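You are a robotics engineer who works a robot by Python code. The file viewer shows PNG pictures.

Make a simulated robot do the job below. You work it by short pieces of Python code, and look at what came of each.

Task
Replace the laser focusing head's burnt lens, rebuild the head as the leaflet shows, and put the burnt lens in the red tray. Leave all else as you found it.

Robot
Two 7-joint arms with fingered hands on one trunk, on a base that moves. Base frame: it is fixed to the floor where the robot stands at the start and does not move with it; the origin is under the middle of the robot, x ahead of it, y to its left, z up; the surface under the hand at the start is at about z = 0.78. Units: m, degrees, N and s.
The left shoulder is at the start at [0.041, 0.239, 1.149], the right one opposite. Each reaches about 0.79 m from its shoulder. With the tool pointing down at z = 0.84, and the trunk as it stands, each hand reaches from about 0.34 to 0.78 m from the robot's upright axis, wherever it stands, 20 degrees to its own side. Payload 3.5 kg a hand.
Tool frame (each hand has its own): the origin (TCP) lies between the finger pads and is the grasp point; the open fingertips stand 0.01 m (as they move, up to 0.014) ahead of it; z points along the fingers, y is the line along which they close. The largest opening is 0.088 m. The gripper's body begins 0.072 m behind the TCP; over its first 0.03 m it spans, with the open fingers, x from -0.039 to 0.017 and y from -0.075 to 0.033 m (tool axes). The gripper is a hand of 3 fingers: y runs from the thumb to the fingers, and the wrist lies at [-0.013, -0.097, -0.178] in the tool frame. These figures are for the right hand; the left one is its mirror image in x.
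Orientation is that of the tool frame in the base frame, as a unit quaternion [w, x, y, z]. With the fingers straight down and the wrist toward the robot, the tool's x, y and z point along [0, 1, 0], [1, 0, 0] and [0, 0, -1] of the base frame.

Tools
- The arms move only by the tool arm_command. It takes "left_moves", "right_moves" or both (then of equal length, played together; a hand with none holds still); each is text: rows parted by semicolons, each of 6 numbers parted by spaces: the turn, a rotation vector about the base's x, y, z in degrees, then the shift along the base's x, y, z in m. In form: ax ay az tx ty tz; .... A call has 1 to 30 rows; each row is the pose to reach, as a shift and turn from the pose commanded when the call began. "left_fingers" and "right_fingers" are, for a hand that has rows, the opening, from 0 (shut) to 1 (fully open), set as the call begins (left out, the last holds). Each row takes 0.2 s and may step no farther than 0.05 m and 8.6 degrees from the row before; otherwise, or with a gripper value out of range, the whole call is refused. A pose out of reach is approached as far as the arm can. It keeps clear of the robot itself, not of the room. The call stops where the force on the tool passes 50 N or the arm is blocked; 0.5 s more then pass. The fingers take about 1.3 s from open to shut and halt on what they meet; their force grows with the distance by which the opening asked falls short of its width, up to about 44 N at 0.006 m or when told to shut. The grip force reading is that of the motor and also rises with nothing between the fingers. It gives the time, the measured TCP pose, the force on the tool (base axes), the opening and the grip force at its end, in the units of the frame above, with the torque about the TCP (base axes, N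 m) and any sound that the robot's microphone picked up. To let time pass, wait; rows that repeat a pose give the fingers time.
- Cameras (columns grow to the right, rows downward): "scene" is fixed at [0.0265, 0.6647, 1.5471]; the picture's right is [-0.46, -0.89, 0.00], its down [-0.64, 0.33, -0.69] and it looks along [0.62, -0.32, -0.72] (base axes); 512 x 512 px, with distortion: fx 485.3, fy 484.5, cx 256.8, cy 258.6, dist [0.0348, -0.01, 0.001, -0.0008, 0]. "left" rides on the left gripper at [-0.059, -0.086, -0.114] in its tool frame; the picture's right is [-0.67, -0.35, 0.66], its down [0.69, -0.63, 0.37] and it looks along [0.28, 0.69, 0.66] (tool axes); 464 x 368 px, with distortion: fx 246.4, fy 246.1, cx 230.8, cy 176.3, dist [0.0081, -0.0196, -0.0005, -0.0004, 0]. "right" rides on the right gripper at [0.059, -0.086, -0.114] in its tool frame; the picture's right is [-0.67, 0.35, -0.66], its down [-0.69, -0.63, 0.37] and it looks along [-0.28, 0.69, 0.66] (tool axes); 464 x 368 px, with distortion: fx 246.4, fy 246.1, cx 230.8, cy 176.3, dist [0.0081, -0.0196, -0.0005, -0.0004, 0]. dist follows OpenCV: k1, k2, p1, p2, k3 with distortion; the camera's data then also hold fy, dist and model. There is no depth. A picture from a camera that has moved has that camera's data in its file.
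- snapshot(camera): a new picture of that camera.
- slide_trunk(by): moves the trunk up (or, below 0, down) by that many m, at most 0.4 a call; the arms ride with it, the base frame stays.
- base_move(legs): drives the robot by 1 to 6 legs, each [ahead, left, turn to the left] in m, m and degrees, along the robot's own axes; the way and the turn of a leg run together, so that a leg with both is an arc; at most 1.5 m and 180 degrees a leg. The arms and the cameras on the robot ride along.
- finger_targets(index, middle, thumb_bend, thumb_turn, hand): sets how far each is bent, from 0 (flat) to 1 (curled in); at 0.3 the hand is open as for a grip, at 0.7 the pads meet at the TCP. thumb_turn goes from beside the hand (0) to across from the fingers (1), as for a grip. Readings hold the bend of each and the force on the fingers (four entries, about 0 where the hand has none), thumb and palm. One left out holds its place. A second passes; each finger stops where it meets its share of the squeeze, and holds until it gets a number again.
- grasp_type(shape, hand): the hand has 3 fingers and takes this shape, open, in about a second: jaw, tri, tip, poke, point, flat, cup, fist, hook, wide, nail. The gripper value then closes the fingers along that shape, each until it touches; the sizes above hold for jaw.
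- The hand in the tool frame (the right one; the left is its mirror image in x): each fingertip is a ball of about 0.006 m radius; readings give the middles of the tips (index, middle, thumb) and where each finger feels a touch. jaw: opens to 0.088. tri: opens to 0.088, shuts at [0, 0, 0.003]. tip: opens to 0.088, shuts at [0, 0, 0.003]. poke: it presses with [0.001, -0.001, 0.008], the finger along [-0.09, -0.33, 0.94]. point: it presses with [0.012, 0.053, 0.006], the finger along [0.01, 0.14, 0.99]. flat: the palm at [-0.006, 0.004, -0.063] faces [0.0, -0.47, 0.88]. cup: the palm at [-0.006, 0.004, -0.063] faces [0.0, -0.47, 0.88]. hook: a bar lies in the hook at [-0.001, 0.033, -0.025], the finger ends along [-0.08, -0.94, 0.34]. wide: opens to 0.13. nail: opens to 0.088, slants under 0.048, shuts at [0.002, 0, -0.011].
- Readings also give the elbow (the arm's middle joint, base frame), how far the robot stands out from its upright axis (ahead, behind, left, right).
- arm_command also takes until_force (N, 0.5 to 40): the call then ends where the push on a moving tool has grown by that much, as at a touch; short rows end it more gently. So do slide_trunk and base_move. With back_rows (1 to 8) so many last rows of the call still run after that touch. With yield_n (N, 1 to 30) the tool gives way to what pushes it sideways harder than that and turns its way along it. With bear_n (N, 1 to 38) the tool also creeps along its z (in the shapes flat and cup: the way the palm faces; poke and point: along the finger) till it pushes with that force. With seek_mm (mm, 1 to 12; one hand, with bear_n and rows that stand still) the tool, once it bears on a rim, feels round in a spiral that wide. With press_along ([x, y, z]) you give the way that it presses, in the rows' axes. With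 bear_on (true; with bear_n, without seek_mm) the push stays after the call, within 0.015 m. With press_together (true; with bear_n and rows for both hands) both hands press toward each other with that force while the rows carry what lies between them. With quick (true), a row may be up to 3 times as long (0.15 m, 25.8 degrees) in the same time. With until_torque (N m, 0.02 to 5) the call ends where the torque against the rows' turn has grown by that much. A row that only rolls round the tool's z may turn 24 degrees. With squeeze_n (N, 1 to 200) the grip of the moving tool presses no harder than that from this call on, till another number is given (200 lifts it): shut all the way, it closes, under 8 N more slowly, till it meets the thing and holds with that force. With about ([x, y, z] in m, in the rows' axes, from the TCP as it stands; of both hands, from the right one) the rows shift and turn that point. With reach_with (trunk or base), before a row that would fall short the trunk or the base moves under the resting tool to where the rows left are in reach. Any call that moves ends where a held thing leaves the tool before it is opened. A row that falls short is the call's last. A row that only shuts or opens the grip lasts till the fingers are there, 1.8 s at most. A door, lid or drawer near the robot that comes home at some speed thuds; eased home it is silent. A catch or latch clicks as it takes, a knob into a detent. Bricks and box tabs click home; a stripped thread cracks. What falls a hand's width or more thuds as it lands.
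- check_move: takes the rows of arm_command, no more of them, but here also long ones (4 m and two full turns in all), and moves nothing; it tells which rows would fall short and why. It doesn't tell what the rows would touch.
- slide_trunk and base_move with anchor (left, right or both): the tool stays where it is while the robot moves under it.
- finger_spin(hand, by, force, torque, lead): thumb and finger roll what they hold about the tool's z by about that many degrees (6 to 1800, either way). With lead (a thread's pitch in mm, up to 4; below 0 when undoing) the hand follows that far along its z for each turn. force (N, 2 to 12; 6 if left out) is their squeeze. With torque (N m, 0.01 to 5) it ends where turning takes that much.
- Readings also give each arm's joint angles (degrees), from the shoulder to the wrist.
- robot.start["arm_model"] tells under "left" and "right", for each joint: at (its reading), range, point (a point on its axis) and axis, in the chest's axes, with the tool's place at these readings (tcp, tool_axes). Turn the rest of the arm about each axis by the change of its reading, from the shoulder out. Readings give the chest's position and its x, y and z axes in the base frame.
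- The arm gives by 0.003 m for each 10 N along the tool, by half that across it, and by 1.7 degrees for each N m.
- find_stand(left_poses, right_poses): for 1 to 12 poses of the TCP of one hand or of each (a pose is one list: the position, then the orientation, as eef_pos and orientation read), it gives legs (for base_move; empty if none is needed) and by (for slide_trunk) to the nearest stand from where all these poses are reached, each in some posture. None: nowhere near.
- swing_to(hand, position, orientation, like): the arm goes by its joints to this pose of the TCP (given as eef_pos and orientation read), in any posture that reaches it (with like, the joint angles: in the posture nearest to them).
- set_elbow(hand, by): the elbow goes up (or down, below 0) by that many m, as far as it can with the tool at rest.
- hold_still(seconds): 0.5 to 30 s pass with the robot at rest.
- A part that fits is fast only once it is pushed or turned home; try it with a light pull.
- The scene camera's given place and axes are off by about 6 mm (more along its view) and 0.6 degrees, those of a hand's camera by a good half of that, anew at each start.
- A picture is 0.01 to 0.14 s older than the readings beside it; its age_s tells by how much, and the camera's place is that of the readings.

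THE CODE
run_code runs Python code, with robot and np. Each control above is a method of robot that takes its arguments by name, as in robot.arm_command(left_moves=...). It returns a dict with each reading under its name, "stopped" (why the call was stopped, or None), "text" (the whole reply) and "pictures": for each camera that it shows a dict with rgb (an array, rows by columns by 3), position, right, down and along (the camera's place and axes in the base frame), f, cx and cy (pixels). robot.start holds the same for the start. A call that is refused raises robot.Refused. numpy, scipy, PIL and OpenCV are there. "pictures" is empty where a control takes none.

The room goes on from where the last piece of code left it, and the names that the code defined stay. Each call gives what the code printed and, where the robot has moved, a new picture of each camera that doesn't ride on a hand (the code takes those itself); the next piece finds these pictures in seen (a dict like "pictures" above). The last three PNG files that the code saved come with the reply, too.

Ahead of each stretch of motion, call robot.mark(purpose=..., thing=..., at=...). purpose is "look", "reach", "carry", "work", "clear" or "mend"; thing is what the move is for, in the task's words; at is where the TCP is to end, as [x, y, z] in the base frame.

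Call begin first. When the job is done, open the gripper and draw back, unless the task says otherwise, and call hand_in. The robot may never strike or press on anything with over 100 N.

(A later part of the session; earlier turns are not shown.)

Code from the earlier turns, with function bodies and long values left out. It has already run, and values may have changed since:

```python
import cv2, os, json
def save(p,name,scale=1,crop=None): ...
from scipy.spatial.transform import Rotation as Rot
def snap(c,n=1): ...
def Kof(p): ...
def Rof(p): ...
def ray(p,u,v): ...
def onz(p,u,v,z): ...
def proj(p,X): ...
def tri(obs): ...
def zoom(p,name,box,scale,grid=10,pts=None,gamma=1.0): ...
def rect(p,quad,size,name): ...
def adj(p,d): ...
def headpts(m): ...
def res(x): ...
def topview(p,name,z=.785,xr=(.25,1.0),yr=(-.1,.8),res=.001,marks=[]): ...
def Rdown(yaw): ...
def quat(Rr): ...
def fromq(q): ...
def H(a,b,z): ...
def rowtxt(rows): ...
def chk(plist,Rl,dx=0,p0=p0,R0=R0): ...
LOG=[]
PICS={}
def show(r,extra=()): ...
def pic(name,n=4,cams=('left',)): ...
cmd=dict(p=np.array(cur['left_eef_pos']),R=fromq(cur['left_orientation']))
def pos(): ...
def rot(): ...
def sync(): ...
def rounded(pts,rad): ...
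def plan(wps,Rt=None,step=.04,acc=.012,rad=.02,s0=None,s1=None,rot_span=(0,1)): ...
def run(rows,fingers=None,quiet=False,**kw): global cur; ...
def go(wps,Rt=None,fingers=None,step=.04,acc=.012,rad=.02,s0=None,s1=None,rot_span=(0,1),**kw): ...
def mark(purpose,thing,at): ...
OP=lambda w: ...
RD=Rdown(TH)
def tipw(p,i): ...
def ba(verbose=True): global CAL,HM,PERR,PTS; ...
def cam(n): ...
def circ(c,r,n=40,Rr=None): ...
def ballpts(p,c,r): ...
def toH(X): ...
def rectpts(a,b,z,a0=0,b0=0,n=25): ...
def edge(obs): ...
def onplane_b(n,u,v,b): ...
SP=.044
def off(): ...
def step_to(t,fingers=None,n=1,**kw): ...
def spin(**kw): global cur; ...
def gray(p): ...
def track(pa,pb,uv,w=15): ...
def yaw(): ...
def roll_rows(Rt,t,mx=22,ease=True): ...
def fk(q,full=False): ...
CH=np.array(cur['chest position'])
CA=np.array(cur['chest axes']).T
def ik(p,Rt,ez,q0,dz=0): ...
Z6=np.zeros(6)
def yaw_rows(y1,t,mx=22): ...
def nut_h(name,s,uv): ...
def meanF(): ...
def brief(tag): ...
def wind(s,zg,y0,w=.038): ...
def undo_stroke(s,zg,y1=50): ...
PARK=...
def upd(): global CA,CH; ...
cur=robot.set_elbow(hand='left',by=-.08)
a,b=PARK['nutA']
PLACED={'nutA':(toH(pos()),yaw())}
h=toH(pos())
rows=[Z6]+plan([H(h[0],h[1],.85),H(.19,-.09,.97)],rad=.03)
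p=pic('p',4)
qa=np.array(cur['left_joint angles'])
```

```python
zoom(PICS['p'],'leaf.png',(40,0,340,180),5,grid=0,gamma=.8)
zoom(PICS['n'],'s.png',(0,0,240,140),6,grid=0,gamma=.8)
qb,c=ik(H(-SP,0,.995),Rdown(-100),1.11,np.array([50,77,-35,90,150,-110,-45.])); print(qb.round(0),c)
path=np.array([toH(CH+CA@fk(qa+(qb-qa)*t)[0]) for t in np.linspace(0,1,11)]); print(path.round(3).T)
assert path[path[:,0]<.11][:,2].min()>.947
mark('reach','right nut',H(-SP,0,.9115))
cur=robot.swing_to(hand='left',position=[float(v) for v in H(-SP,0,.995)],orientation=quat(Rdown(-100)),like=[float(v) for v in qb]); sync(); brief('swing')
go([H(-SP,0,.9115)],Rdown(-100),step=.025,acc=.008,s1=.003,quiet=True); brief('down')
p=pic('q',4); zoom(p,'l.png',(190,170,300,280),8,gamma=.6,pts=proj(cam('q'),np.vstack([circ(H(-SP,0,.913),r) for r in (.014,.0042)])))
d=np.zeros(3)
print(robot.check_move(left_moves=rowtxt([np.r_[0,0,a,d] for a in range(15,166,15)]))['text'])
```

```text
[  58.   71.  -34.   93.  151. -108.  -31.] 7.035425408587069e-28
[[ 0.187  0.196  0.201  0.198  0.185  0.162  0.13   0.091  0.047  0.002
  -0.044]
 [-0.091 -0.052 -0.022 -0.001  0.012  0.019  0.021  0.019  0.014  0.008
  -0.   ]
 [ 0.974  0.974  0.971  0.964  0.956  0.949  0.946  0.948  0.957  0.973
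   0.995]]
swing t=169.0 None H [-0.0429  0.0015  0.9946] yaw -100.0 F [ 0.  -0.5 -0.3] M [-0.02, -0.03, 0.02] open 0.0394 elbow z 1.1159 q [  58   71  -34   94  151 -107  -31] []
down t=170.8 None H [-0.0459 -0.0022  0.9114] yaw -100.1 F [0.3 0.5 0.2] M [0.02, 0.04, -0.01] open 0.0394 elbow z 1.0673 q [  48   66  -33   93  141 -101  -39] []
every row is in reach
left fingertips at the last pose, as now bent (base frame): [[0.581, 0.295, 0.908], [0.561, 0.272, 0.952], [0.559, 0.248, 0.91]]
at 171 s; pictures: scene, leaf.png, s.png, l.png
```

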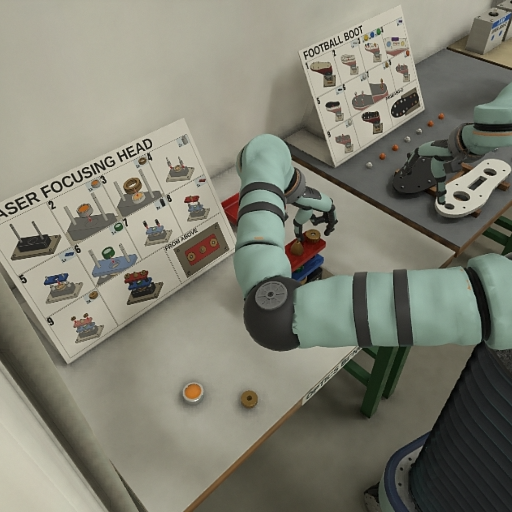

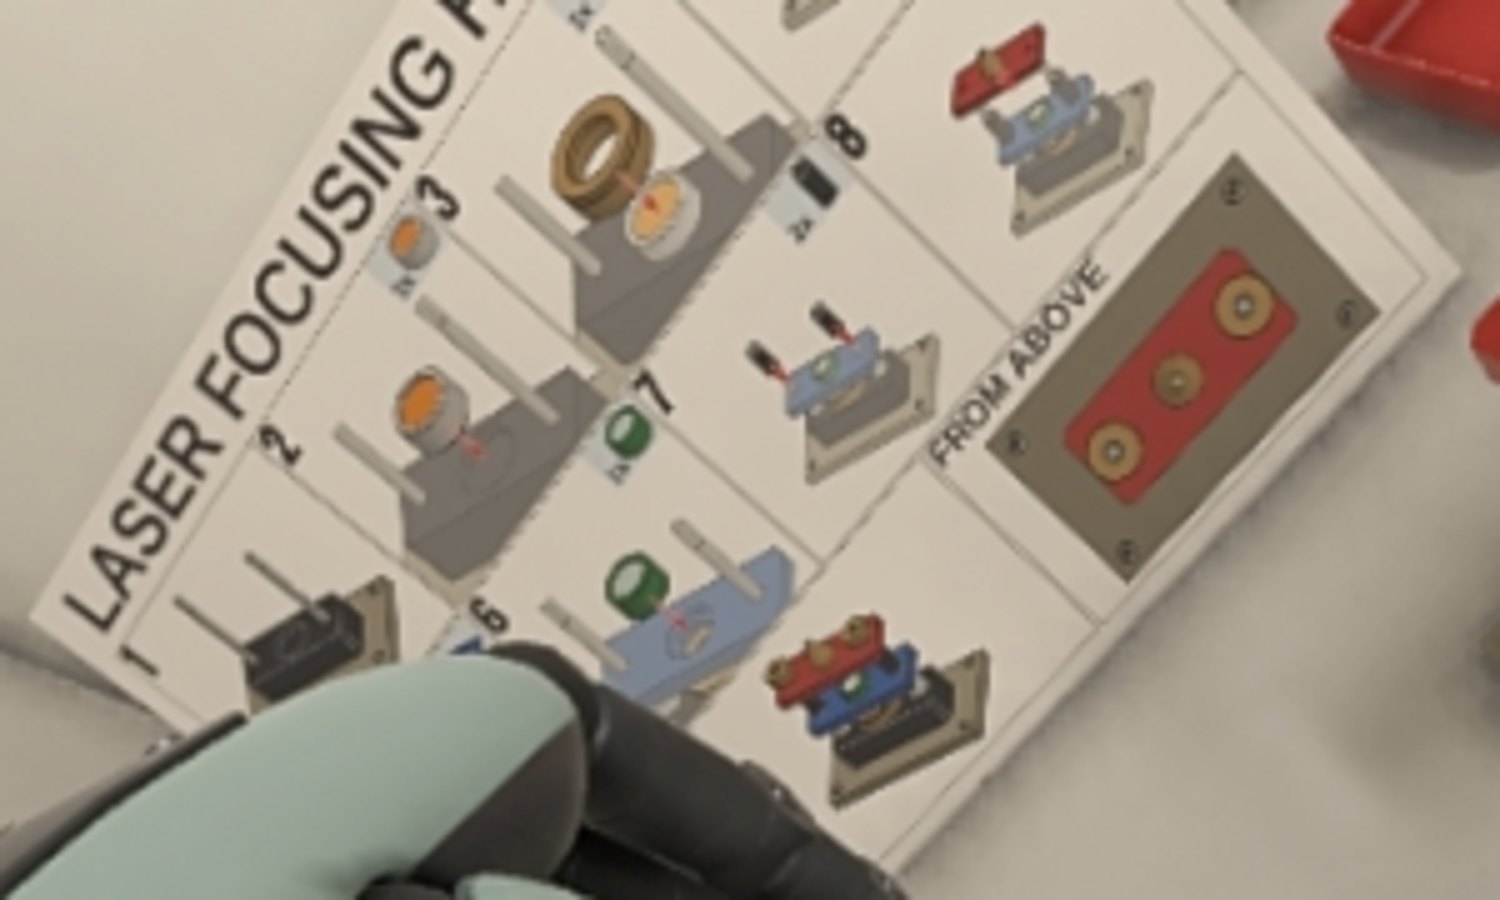

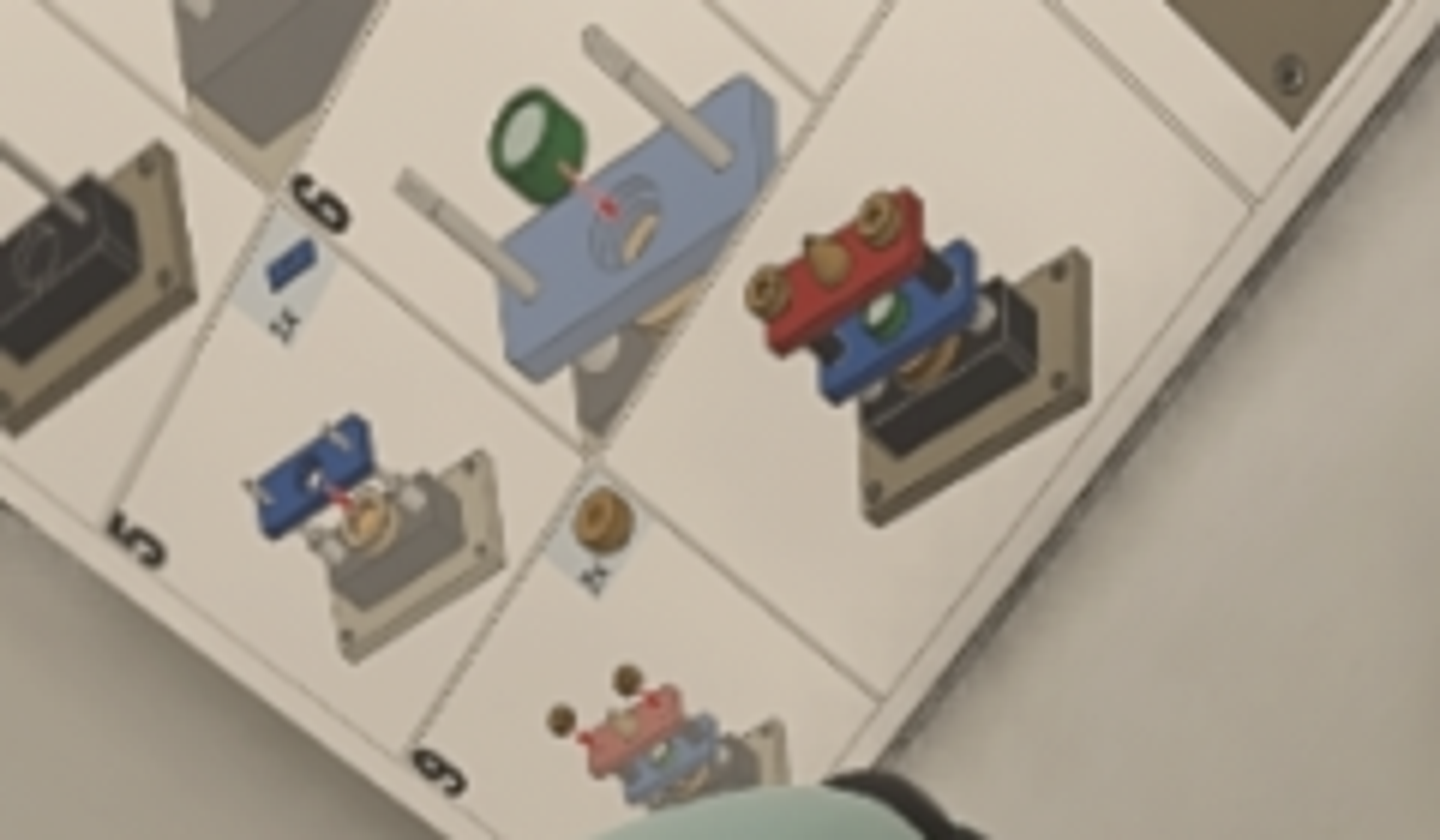

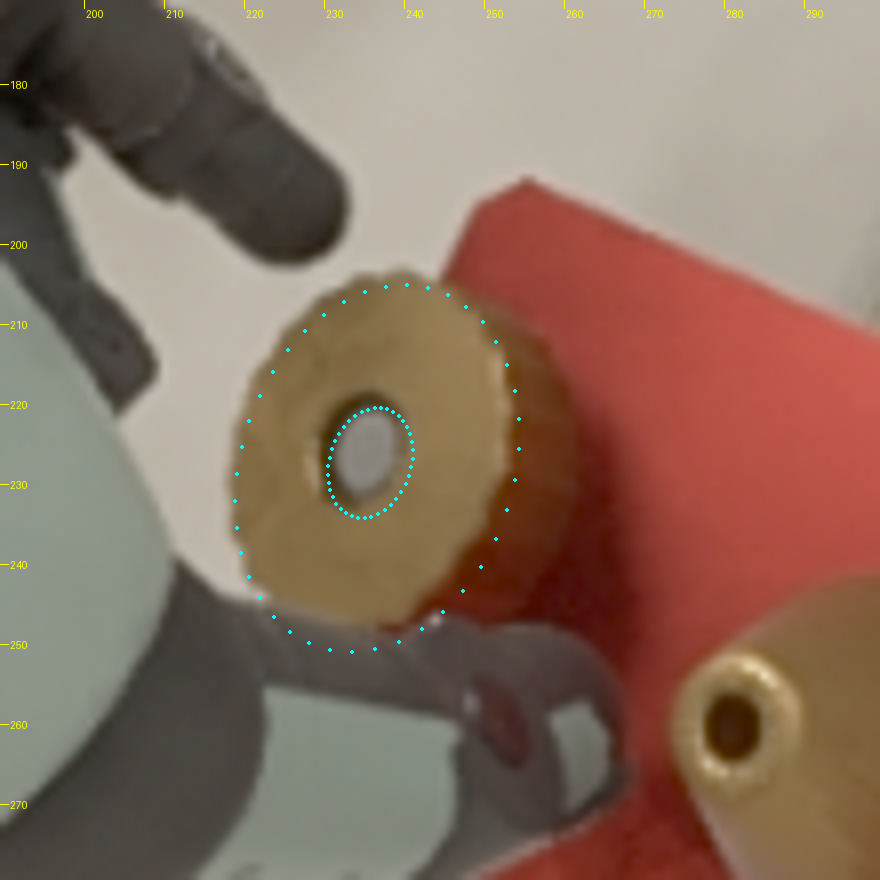

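```python
import re
def true_cmd():
    acc=[]
    for k,rv in enumerate(([0,0,0],[180,0,0],[0,180,0],[0,0,180])):
        d=np.full(3,k*.00025)
        t=robot.check_move(left_moves=rowtxt([np.r_[rv,d]]))['text']
        m=re.search(r'base frame\): (\[\[.*\]\])',t); acc.append(np.array(json.loads(m.group(1))).mean(0)-d)
    return np.mean(acc,0)
tc=true_cmd(); print('true cmd',toH(tc),'mine',toH(cmd['p']),'meas',toH(pos()))
```

```text
true cmd [-0.045  -0.0016  0.9119] mine [-0.044   0.      0.9115] meas [-0.0459 -0.0022  0.9114]
at 171 s; pictures: scene
```

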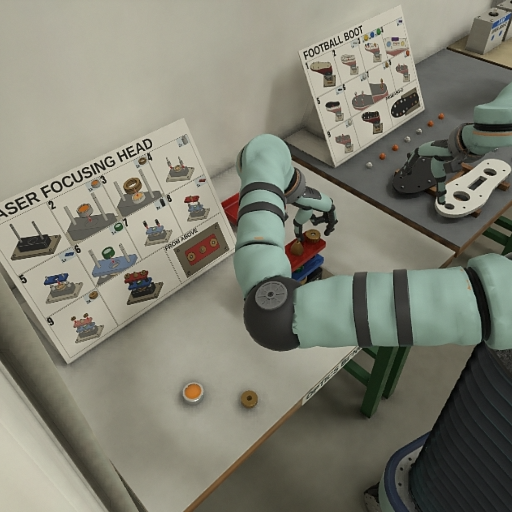

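```python
def sync(keepR=False):
    cmd['p']=true_cmd()
    if not keepR: cmd['R']=rot()
def run(rows,fingers=None,quiet=True,**kw):
    global cur
    if fingers is not None: kw['left_fingers']=float(fingers)
    cur=robot.arm_command(left_moves=rowtxt(rows),**kw); LOG.append(cur['text'])
    noturn=np.abs(np.array(rows)[:,:3]).max()<1e-6
    if cur['stopped'] or 'out of reach' in cur['text'] or any(k in kw for k in ('bear_n','yield_n','seek_mm')): sync(keepR=noturn and 'yield_n' not in kw)
    else:
        cmd['p']=cmd['p']+rows[-1][3:]; cmd['R']=Rot.from_rotvec(rows[-1][:3],degrees=True)*cmd['R']
    if not quiet: show(cur)
    return cur
def pic(name,n=4,cams=('left',)):
    for c in cams:
        p=snap(c,n)
        if c!='scene':
            p['tcp']=np.array(cur[c+'_eef_pos']); p['R']=fromq(cur[c+'_orientation']); p['tips']=np.array(cur[c+'_fingertips'])
            if c=='left': p['cmdp']=cmd['p'].copy(); p['cmdR']=cmd['R']
        PICS[name+('' if c=='left' else '_'+c)]=p
    return PICS.get(name)
def camc(n):
    # camera from the commanded pose (free of reading noise)
    p=dict(PICS[n]); dR=p['cmdR']*p['R'].inv()
    p['position']=p['cmdp']+dR.apply(p['position']-p['tcp'])
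    for k in ('right','down','along'): p[k]=dR.apply(p[k])
    return adj(p,CAL['L'])
cmd['p']=tc; cmd['R']=Rdown(-100)
PICS['q']['cmdp']=tc.copy(); PICS['q']['cmdR']=Rdown(-100)
print(proj(camc('q'),H(-SP,0,.913)),proj(cam('q'),H(-SP,0,.913)),'seen 234.9 225.5')
mark('work','right nut',H(-SP,0,.917))
d=H(-SP,0,.9115)-cmd['p']
run([np.r_[0,0,0,d]],fingers=0,squeeze_n=16); brief('grip')
run([Z6,np.r_[0,0,2,0,0,0],np.r_[0,0,5,0,0,0],np.r_[0,0,9,0,0,0],np.r_[0,0,14,0,0,0]],until_torque=.8); brief('break'); print(cur['left_fingertips'],cur['left_grasp_force'])
p=pic('r',4); zoom(p,'l.png',(190,170,300,280),8,gamma=.6,pts=proj(camc('r'),np.vstack([circ(H(-SP,0,.913),r) for r in (.014,.0042)])))
```

```text
[[235.8086 225.9338]] [[235.7113 227.3035]] seen 234.9 225.5
grip t=171.4 None H [-0.0437 -0.0001  0.9106] yaw -100.1 F [-1.  -0.1  0.2] M [0.0, 0.01, 0.03] open 0.0276 elbow z 1.0673 q [  48   66  -33   92  141 -101  -39] []
break t=172.9 None H [-0.0453 -0.0006  0.9108] yaw -85.9 F [-0.5 -3.   0.1] M [-0.05, 0.03, -0.03] open 0.0187 elbow z 1.0681 q [ 44  69 -30  98 132 -89 -31] []
[[0.0004, 0.0158, 0.0041], [0.0081, -0.0031, -0.0478], [-0.0008, -0.0182, 0.0023]] 11.7
at 173 s; pictures: scene, l.png
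```

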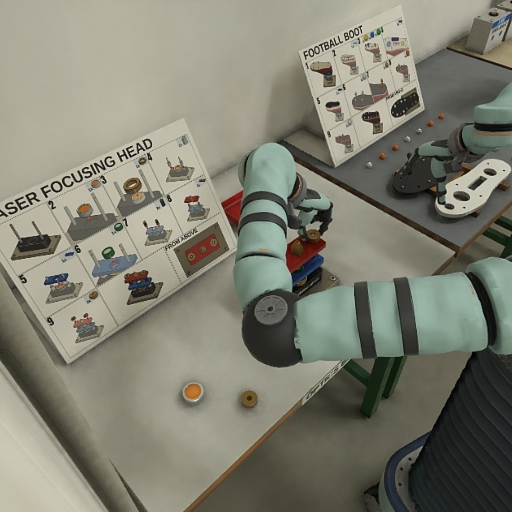

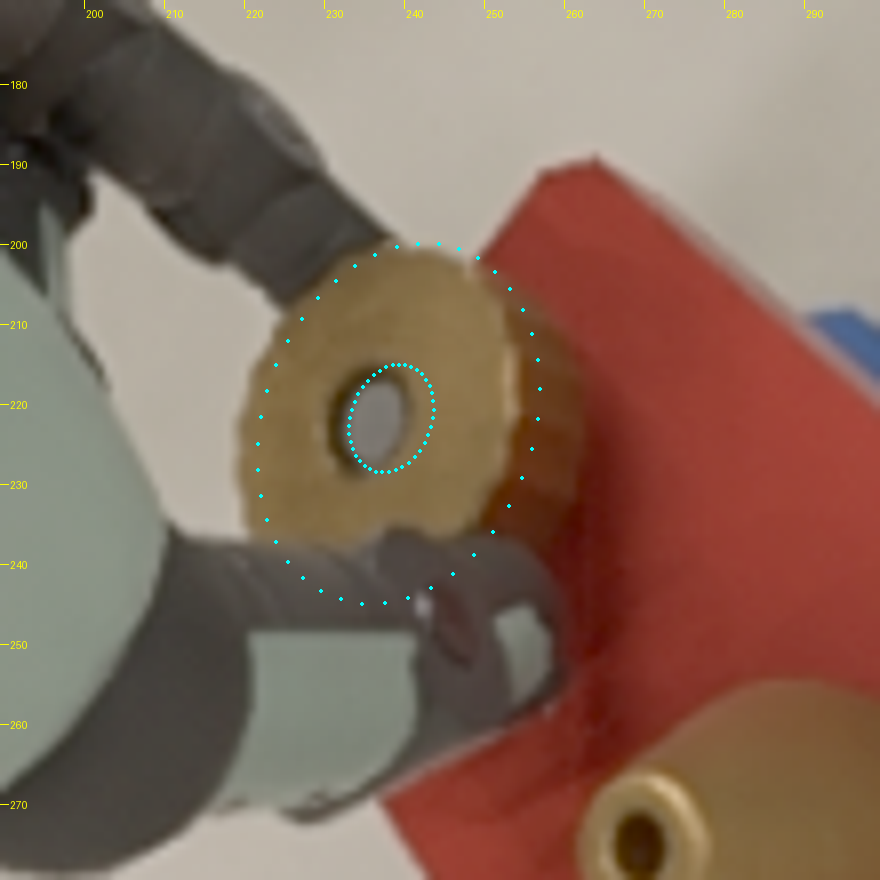

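```python
def turn(s,y1,dz,pull=0,mx=18,**kw):
    rows=yaw_rows(y1,H(s*SP,0,cmd['p'][2]+dz),mx=mx)
    if pull:
        rows[-2][5]+=pull/2; rows[-1][5]+=pull; rows+= [rows[-1]]*2
    run(rows,**kw); brief('turn')
def grip(n=8): run([Z6],fingers=0,squeeze_n=n)
turn(-1,56,.0005); totB=156
for k in range(3):
    if cur['stopped']: break
    wind(-1,.913+totB/360*.00125-.0018,-102)
    if cur['stopped']: break
    grip(); turn(-1,56,.0005); totB+=158
print(totB)
p=pic('r',4); zoom(p,'l.png',(190,170,300,280),8,gamma=.6,pts=proj(cam('r'),np.vstack([circ(H(-SP,0,.913+totB/360*.00125),r) for r in (.014,.0042)])))
```

```text
turn t=175.4 None H [-0.0429  0.0002  0.9119] yaw 56.0 F [-2.7  4.9 -0.1] M [0.03, -0.04, 0.02] open 0.0192 elbow z 1.1384 q [  75   68  -72  123  101 -130  173] []
wind t=179.4 None H [-0.046   0.0009  0.9112] yaw -101.8 F [ 0.2  0.2 -0.2] M [-0.03, 0.01, -0.05] open 0.0379 elbow z 1.1106 q [ 59  73 -51  93 146 -90 -50] []
turn t=183.3 None H [-0.0443  0.001   0.9126] yaw 56.2 F [-1.5  2.7 -1.1] M [0.01, -0.01, -0.04] open 0.0225 elbow z 1.1392 q [  76   69  -73  123  101 -130  174] []
wind t=186.9 None H [-0.0449  0.0008  0.913 ] yaw -102.1 F [-0.5 -0.3 -0.7] M [0.02, -0.04, 0.02] open 0.0376 elbow z 1.1153 q [ 60  73 -52  93 147 -90 -50] []
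turn t=190.9 None H [-0.0425  0.      0.9138] yaw 55.7 F [-1.7  0.6  0.9] M [0.02, -0.02, -0.05] open 0.0211 elbow z 1.143 q [  76   69  -73  123  101 -130  172] []
wind t=194.1 None H [-0.0446 -0.0003  0.9127] yaw -102.3 F [-1.1  0.4  1.1] M [0.0, -0.02, 0.01] open 0.0378 elbow z 1.1163 q [ 60  74 -53  93 147 -90 -51] []
turn t=197.6 None H [-0.0442  0.0015  0.9127] yaw 55.7 F [-0.1  2.3  0.2] M [-0.01, -0.02, 0.01] open 0.0214 elbow z 1.1433 q [  77   68  -74  123  100 -129  172] []
630
at 198 s; pictures: scene, l.png
```

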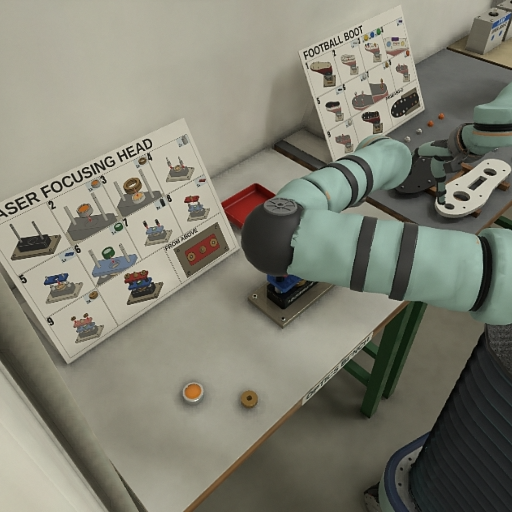

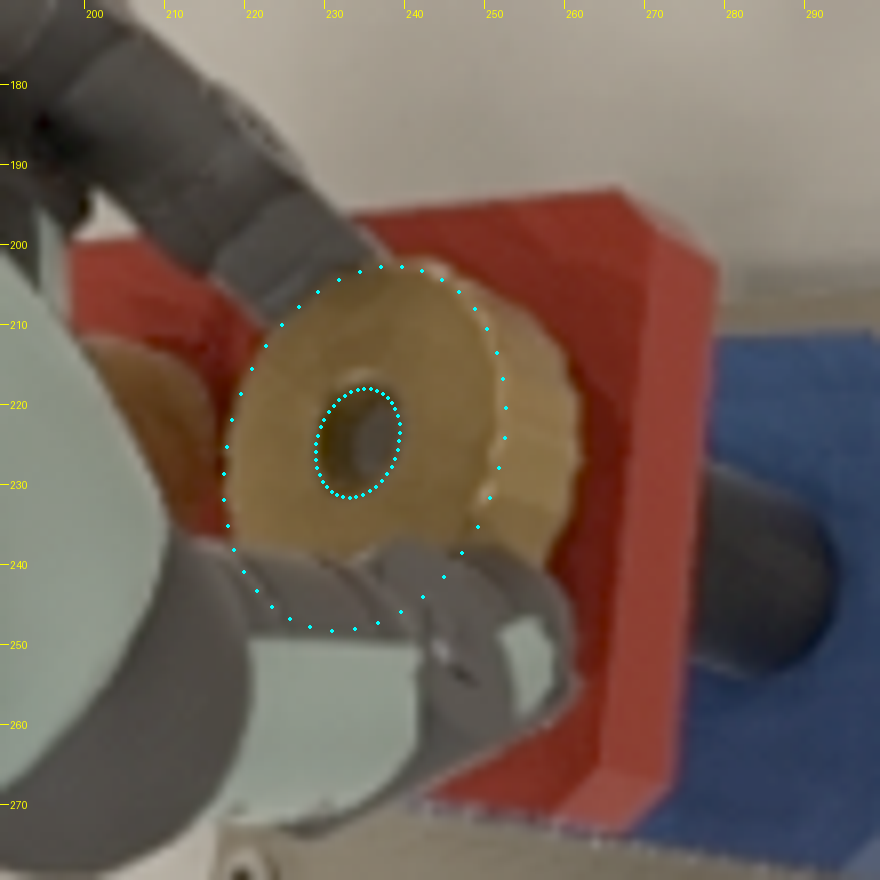

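```python
for k in range(5):
    wind(-1,.913+totB/360*.00125-.0018,-114)
    if cur['stopped']: break
    grip(); totB+=160; pl=.0025 if totB>1080 else 0
    turn(-1,46,.0005,pull=pl)
    if cur['stopped'] or (pl and meanF()[2]>-1.5): break
print(totB)
p=pic('r',4); zoom(p,'l.png',(190,170,300,280),8,gamma=.6,pts=proj(cam('r'),np.vstack([circ(H(-SP,0,.913+totB/360*.00125),r) for r in (.014,.0042)])))
```

```text
wind t=201.2 None H [-0.0445  0.001   0.9129] yaw -113.8 F [-1.2  0.  -0.2] M [0.0, 0.0, -0.01] open 0.0366 elbow z 1.1128 q [  63   70  -54   88  152 -100  -56] []
turn t=205.4 None H [-0.0432 -0.0002  0.9149] yaw 46.0 F [-2.2  6.3  0.5] M [0.02, -0.03, -0.05] open 0.0217 elbow z 1.1369 q [  72   71  -69  126   93 -123  159] []
wind t=209.1 None H [-0.0435  0.0008  0.914 ] yaw -113.9 F [-0.1 -0.3 -0.1] M [-0.02, -0.04, 0.01] open 0.0401 elbow z 1.1126 q [  63   70  -54   88  152 -101  -55] []
turn t=213.4 None H [-0.043  -0.0011  0.914 ] yaw 45.8 F [-1.3  2.4  1.3] M [0.04, -0.05, -0.05] open 0.0231 elbow z 1.1381 q [  72   71  -69  126   92 -123  159] []
wind t=216.6 None H [-0.0448  0.0011  0.915 ] yaw -114.1 F [-0.9  0.9  0.3] M [0.0, -0.01, 0.0] open 0.0375 elbow z 1.1169 q [  63   70  -54   88  152 -100  -57] []
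turn t=220.9 None H [-0.0428  0.0007  0.9167] yaw 46.1 F [-2.48  2.61 -3.7 ] M [0.03, 0.02, -0.03] open 0.0217 elbow z 1.1423 q [  73   71  -70  126   93 -122  159] []
wind t=224.7 None H [-0.0451 -0.0014  0.9155] yaw -114.1 F [-0.1 -0.8 -0.4] M [0.02, 0.04, -0.04] open 0.0371 elbow z 1.1141 q [  63   70  -54   89  152 -100  -56] []
turn t=229.1 None H [-0.0425  0.0013  0.918 ] yaw 45.8 F [-0.53  1.51 -0.46] M [0.0, 0.02, 0.01] open 0.0226 elbow z 1.1408 q [  74   71  -70  126   93 -122  159] []
1270
at 229 s; pictures: scene, l.png
```

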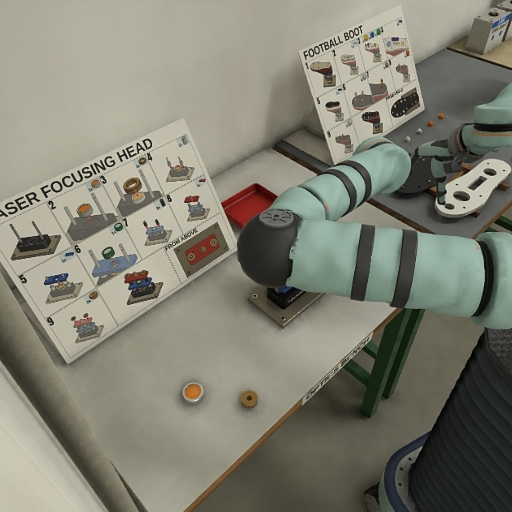

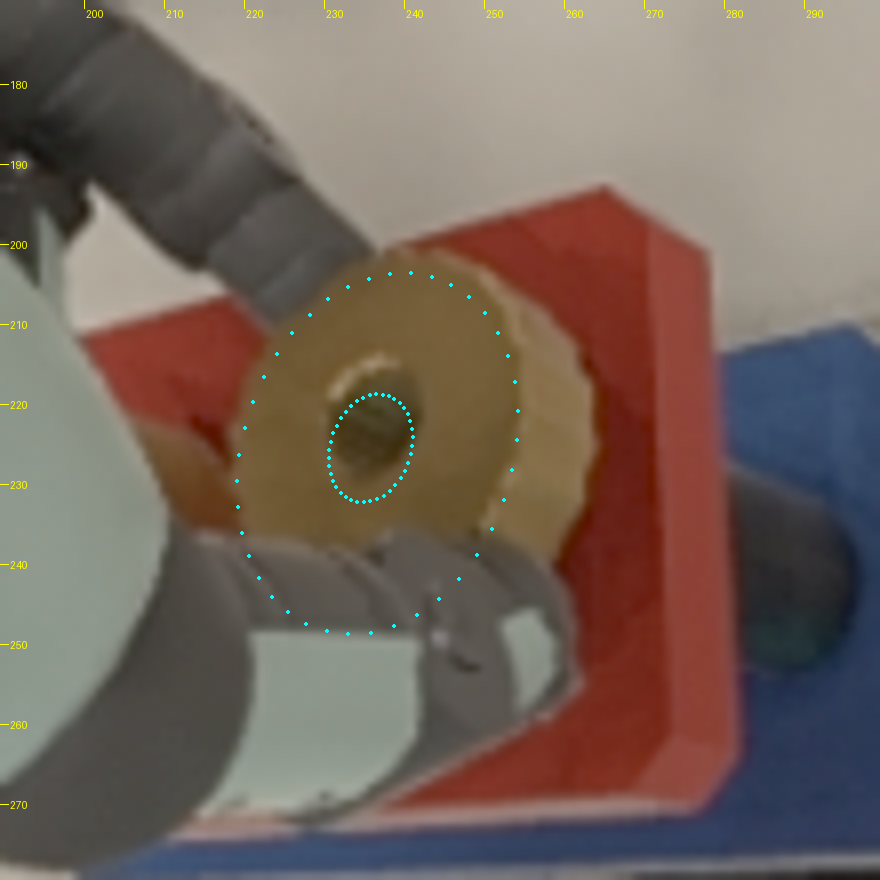

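```python
a,b=PARK['nutB']
mark('carry','right nut',H(a,b,.794))
go([cmd['p']+[0,0,.016]],step=.005,acc=.003,s1=.004,until_force=5); brief('lift')
assert not cur['stopped']
rows=plan([H(-SP,0,.955),H(.05,-.07,.945),H(a,b,.86),H(a,b,.803)],RD,rad=[.015,.05,.05],rot_span=(0,.8))
print(robot.check_move(left_moves=rowtxt(rows))['text'])
run(rows); brief('carry')
go([H(a,b,.79)],step=.004,acc=.004,s1=.004,until_force=2.5); brief('down')
p=pic('o2',4); zoom(p,'s.png',(160,150,330,320),6,gamma=.6)
```

```text
lift t=230.4 None H [-0.0448 -0.0007  0.9339] yaw 46.1 F [ 0.3  0.6 -1.1] M [0.03, 0.01, -0.02] open 0.0226 elbow z 1.1553 q [  76   72  -70  126   96 -123  159] []
every row is in reach
left fingertips at the last pose, as now bent (base frame): [[0.414, 0.461, 0.8], [0.395, 0.462, 0.852], [0.382, 0.451, 0.801]]
carry t=233.9 None H [ 0.1797 -0.1151  0.8017] yaw 15.9 F [ 0.   0.1 -0.1] M [-0.03, 0.03, -0.03] open 0.0226 elbow z 1.0582 q [-37  64  16 130  48 -58  63] []
down t=235.3 stopped in row 4 (left hand): the force on the tool changed by as much as was asked; the commanded pose now lies on the row's line, as far along as the tool got H [ 0.1794 -0.1152  0.7938] yaw 15.9 F [0.8 0.  0.4] M [-0.01, 0.01, -0.04] open 0.0225 elbow z 1.0537 q [-36  63  14 129  47 -57  63] []
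at 235 s; pictures: scene, s.png
```

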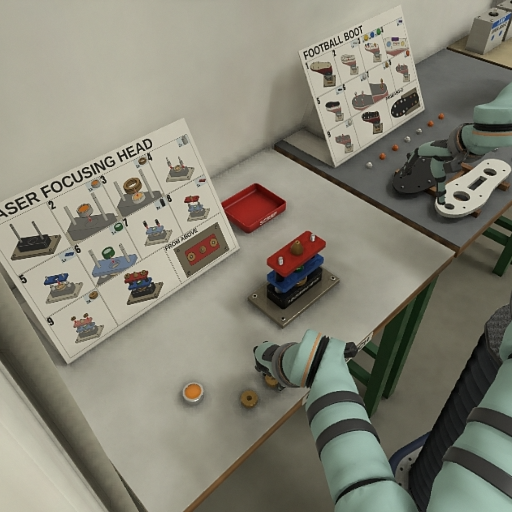

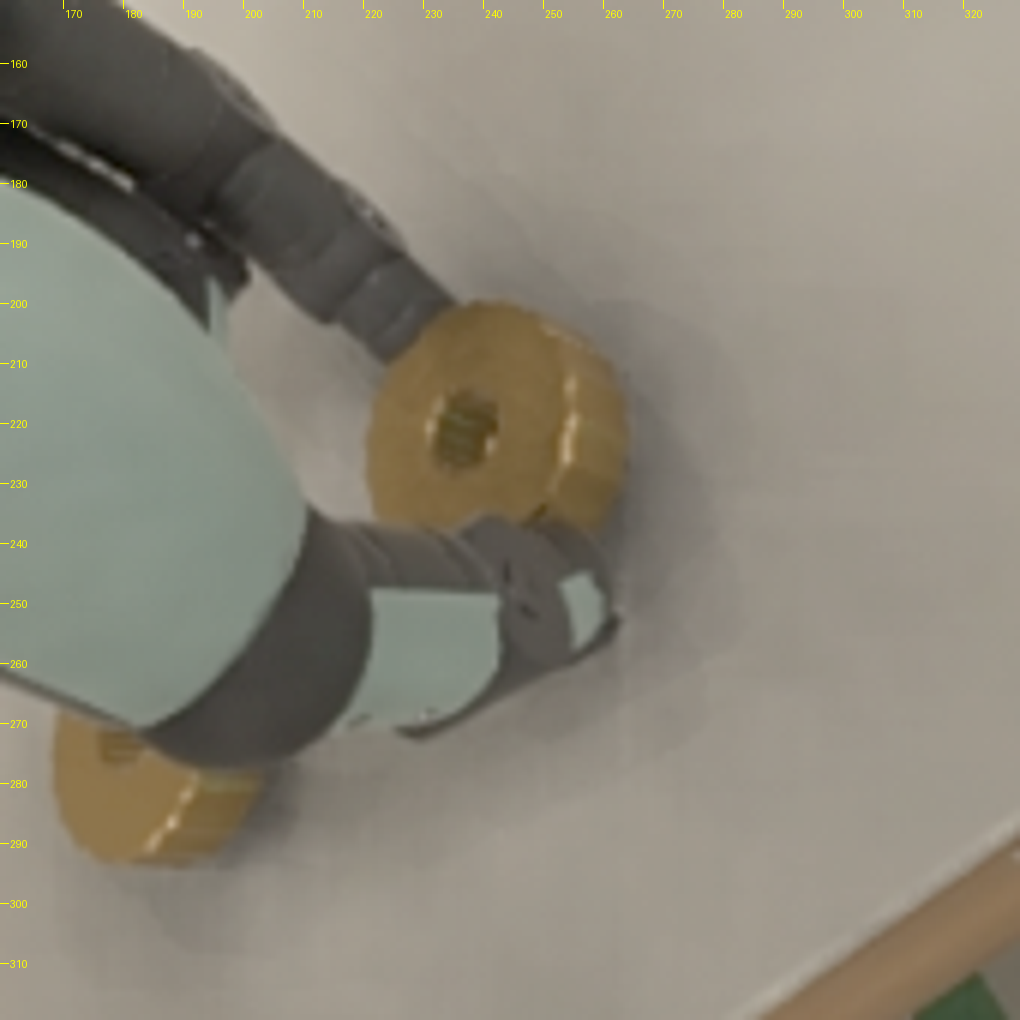

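```python
PLACED['nutB']=(toH(cmd['p']),16)
h=toH(cmd['p'])
mark('clear','right nut',H(h[0],h[1],.84))
run([Z6]+plan([H(h[0],h[1],.84)],RD,step=.025,s1=.012),fingers=OP(.042))
mark('reach','red plate',H(0,0,.8985))
cur=robot.grasp_type(shape='jaw',hand='left')
rows=plan([H(.12,-.10,.93),H(.0,-.0,.965),H(0,0,.925)],RD,rad=[.05,.03])
print(robot.check_move(left_moves=rowtxt(rows))['text'])
run(rows,fingers=OP(.068)); brief('over')
p=pic('s',4)
M=np.vstack([rectpts(.058,.025,.899),rectpts(.058,.025,.890)[::2]]+[circ(H(s*SP,0,.912),.004,12) for s in (1,-1)])
zoom(p,'l.png',(150,90,400,330),4,gamma=.7,pts=np.vstack([proj(cam('s'),M)]+[ballpts(cam('s'),tipw(p,i),.006) for i in (0,1,2)]))
print(cur['left_fingertips'])
```

```text
every row is in reach
left fingertips at the last pose, as now bent (base frame): [[0.608, 0.324, 0.923], [0.603, 0.337, 0.921], [0.511, 0.301, 0.924]]
over t=240.7 None H [-0.0009 -0.0011  0.9248] yaw 15.9 F [ 0.   0.2 -0.1] M [-0.01, -0.03, 0.01] open 0.067 elbow z 1.2966 q [-44 139  33 125  66 -51 119] []
[[-0.0053, 0.04, 0.004], [0.0093, 0.0395, 0.0033], [-0.0001, -0.0395, 0.0021]]
at 241 s; pictures: scene, l.png
```

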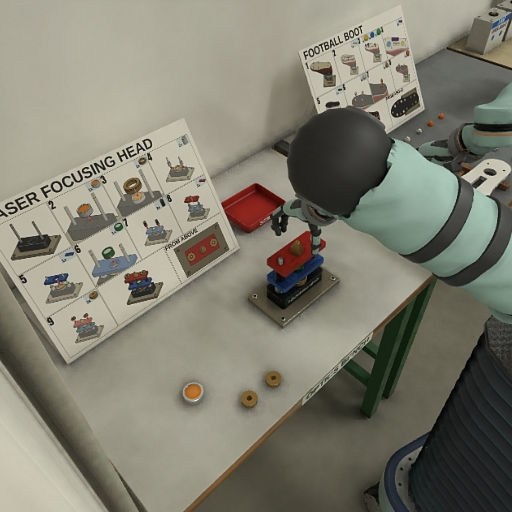

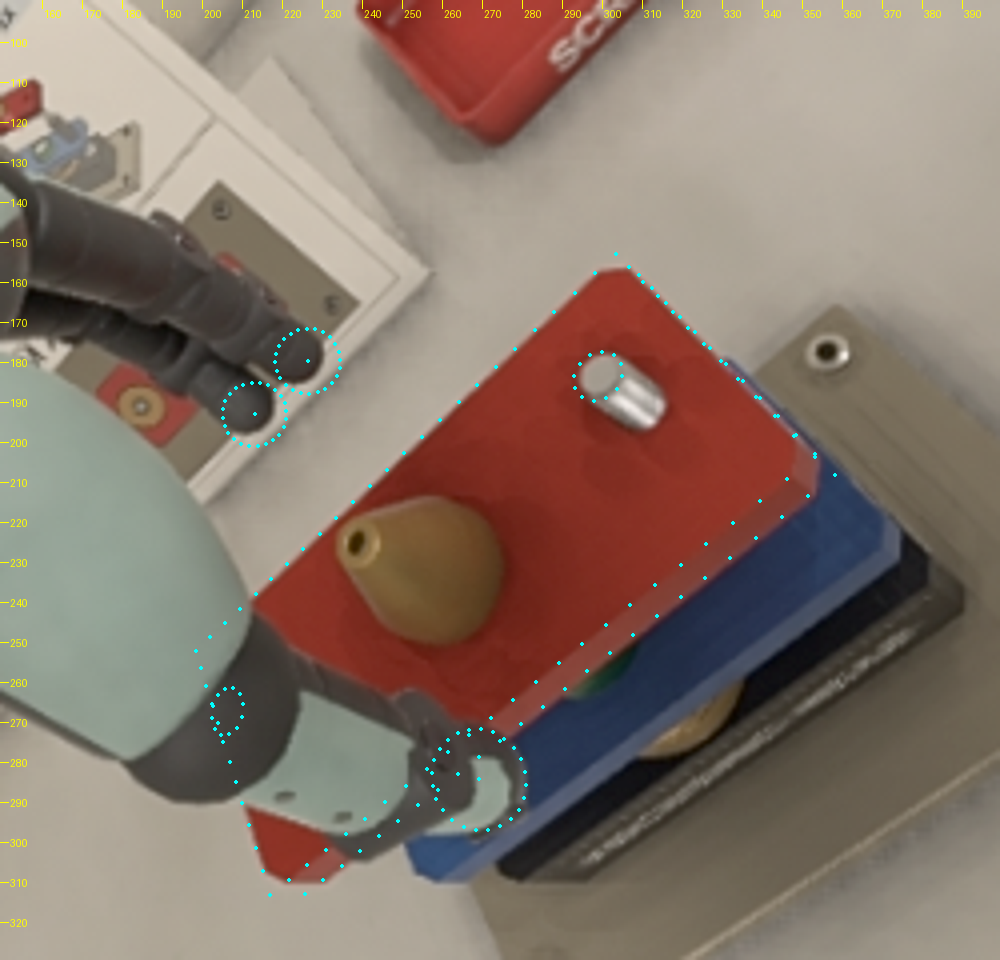

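```python
go([H(0,0,.8985)],RD,step=.012,acc=.006,s1=.003); brief('down')
run([Z6],fingers=0,squeeze_n=12); brief('grip'); print(cur['left_fingertips'],cur['left_finger forces'],cur['left_grasp_force'])
GR={'red':dict(cmd=toH(cmd['p']),meas=toH(pos()),tips=np.array(cur['left_fingertips']))}
p=pic('red0',6)
a,b=PARK['red']
mark('carry','red plate',H(a,b,.79))
go([H(0,0,.925)],step=.005,acc=.003,s1=.004,until_force=8); brief('lift'); print(cur['left_fingertips'],cur['left_finger forces'])
p=pic('red1',6)
zoom(PICS['red0'],'s.png',(150,90,400,330),4,gamma=.7); zoom(p,'l.png',(150,90,400,330),4,gamma=.7)
```

```text
down t=241.8 None H [-0.0002  0.0003  0.9003] yaw 15.9 F [-0.5  1.6  0. ] M [-0.01, -0.02, 0.01] open 0.067 elbow z 1.2864 q [-50 141  34 123  59 -50 125] []
grip t=243.4 None H [-0.     -0.0001  0.9005] yaw 15.9 F [ 0.05  0.18 -0.19] M [0.0, 0.0, 0.01] open 0.0442 elbow z 1.2843 q [-50 141  34 123  59 -50 125] []
[[-0.0051, 0.0279, 0.0025], [0.0087, 0.029, 0.0035], [-0.0007, -0.0291, 0.003]] [7.0, 3.6, 0.1, 0.0, 10.8, 0.0] 12.1
lift t=245.0 None H [0.0008 0.0001 0.9253] yaw 15.9 F [ 0.2 -0.2 -2.8] M [0.0, 0.01, -0.03] open 0.0439 elbow z 1.2971 q [-44 139  32 125  66 -51 119] []
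[[-0.005, 0.0278, 0.0051], [0.0086, 0.0277, 0.0036], [-0.0007, -0.0291, 0.003]] [7.3, 3.9, 0.1, 0.0, 11.3, 0.1]
at 245 s; pictures: scene, s.png, l.png
```

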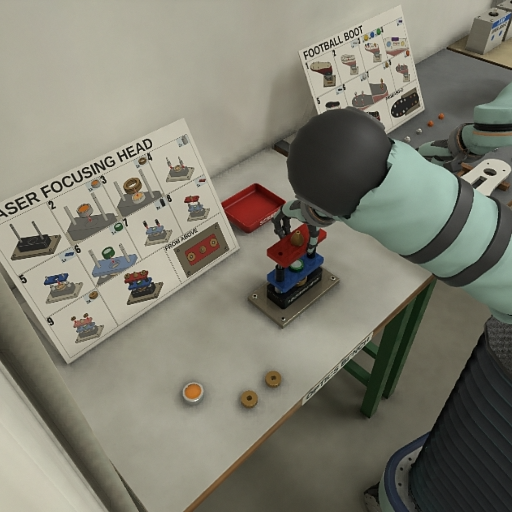

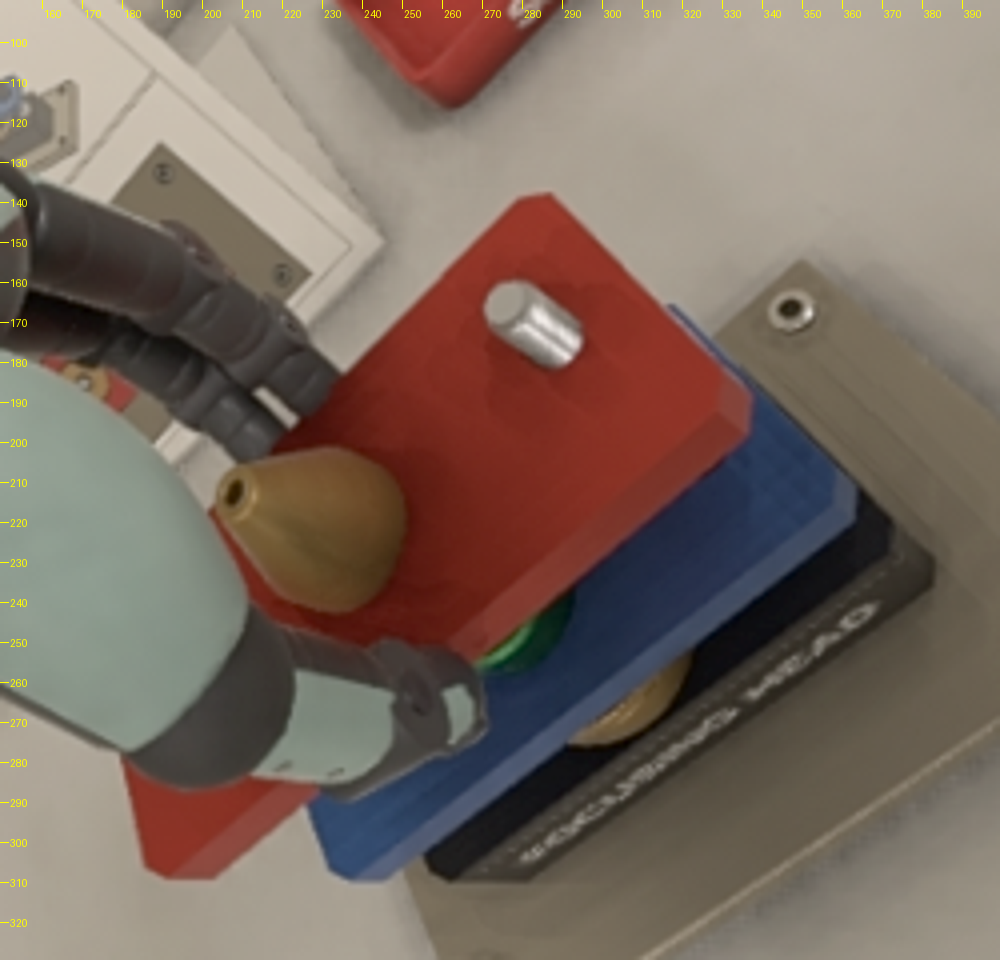

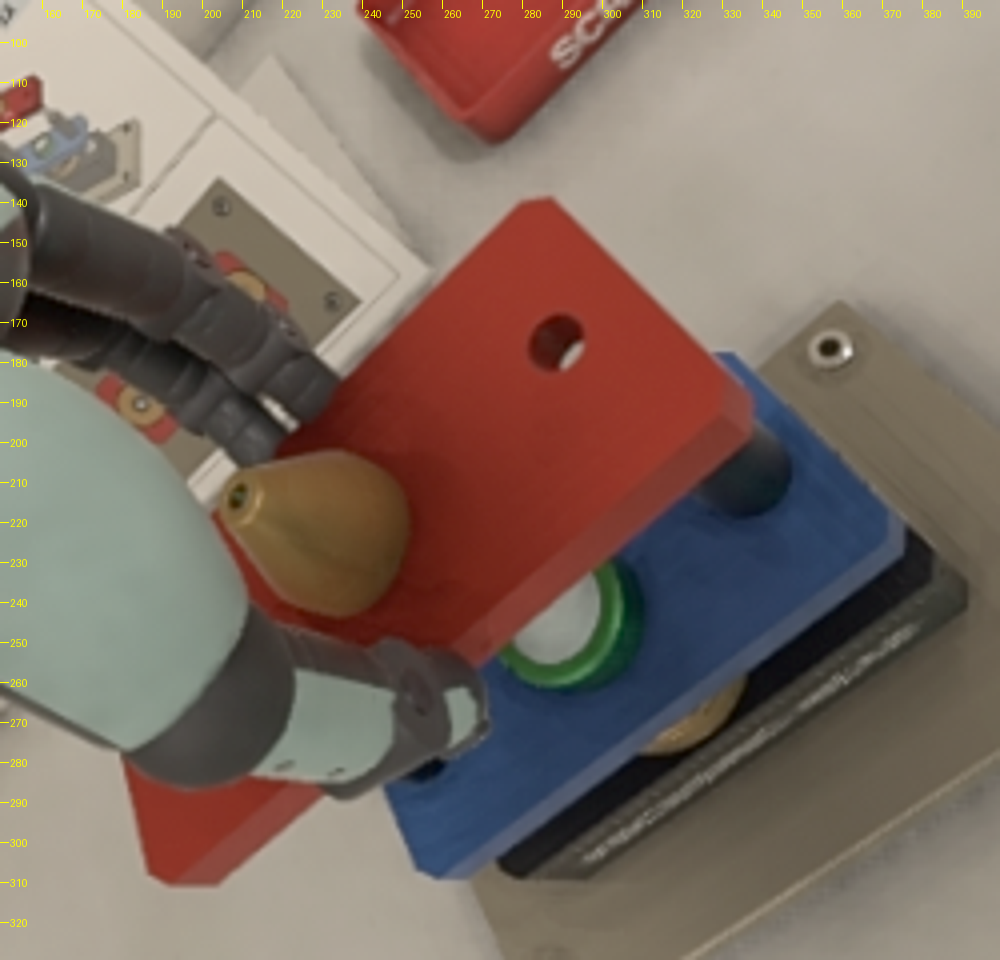

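```python
rows=plan([H(0,0,.945),H(.13,.065,.935),H(a,b,.86),H(a,b,.798)],RD,rad=[.015,.04,.04],step=.035,acc=.01)
print(robot.check_move(left_moves=rowtxt(rows))['text'])
run(rows); brief('carry')
go([H(a,b,.784)],step=.004,acc=.004,s1=.004,until_force=3); brief('down'); print(cur['left_finger forces'])
p=pic('red2',6); zoom(p,'l.png',(150,90,400,330),4,gamma=.7)
```

```text
left hand would fall short: row 10, 11, 12 (row 10: joint 1 at its end (1 is at the shoulder); short by 0.008 m and 0.0 degrees; another posture of the arm reaches the last pose; with reach_with the robot looks for a place from which the rows are in reach)
left fingertips at the last pose, as now bent (base frame): [[0.622, 0.505, 0.794], [0.618, 0.518, 0.795], [0.566, 0.494, 0.795]]
carry t=247.6 None H [0.1713 0.0849 0.8256] yaw 15.9 F [-0.4 -0.5 -2.1] M [-0.04, 0.01, 0.0] open 0.0434 elbow z 1.2391 q [-65 143  18  90   5 -10 148] ['left hand out of reach, approached as far as the arm can: row 10 (row 10: joint 1 at its end (1 is at the shoulder); short by 0.008 m and 0.0 degrees)']
down t=249.3 None H [0.1708 0.0823 0.8188] yaw 15.9 F [ 0.2 -0.3 -1.4] M [-0.01, -0.01, -0.02] open 0.0434 elbow z 1.2415 q [-65 146  14  90 -15 -12 174] ['left hand out of reach, approached as far as the arm can: row 3 (row 3: joint 1, 2, 7 at its end (1 is at the shoulder); short by 0.004 m and 0.0 degrees)']
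[7.6, 4.3, 0.0, 0.0, 11.7, 0.1]
at 249 s; pictures: scene, l.png
```

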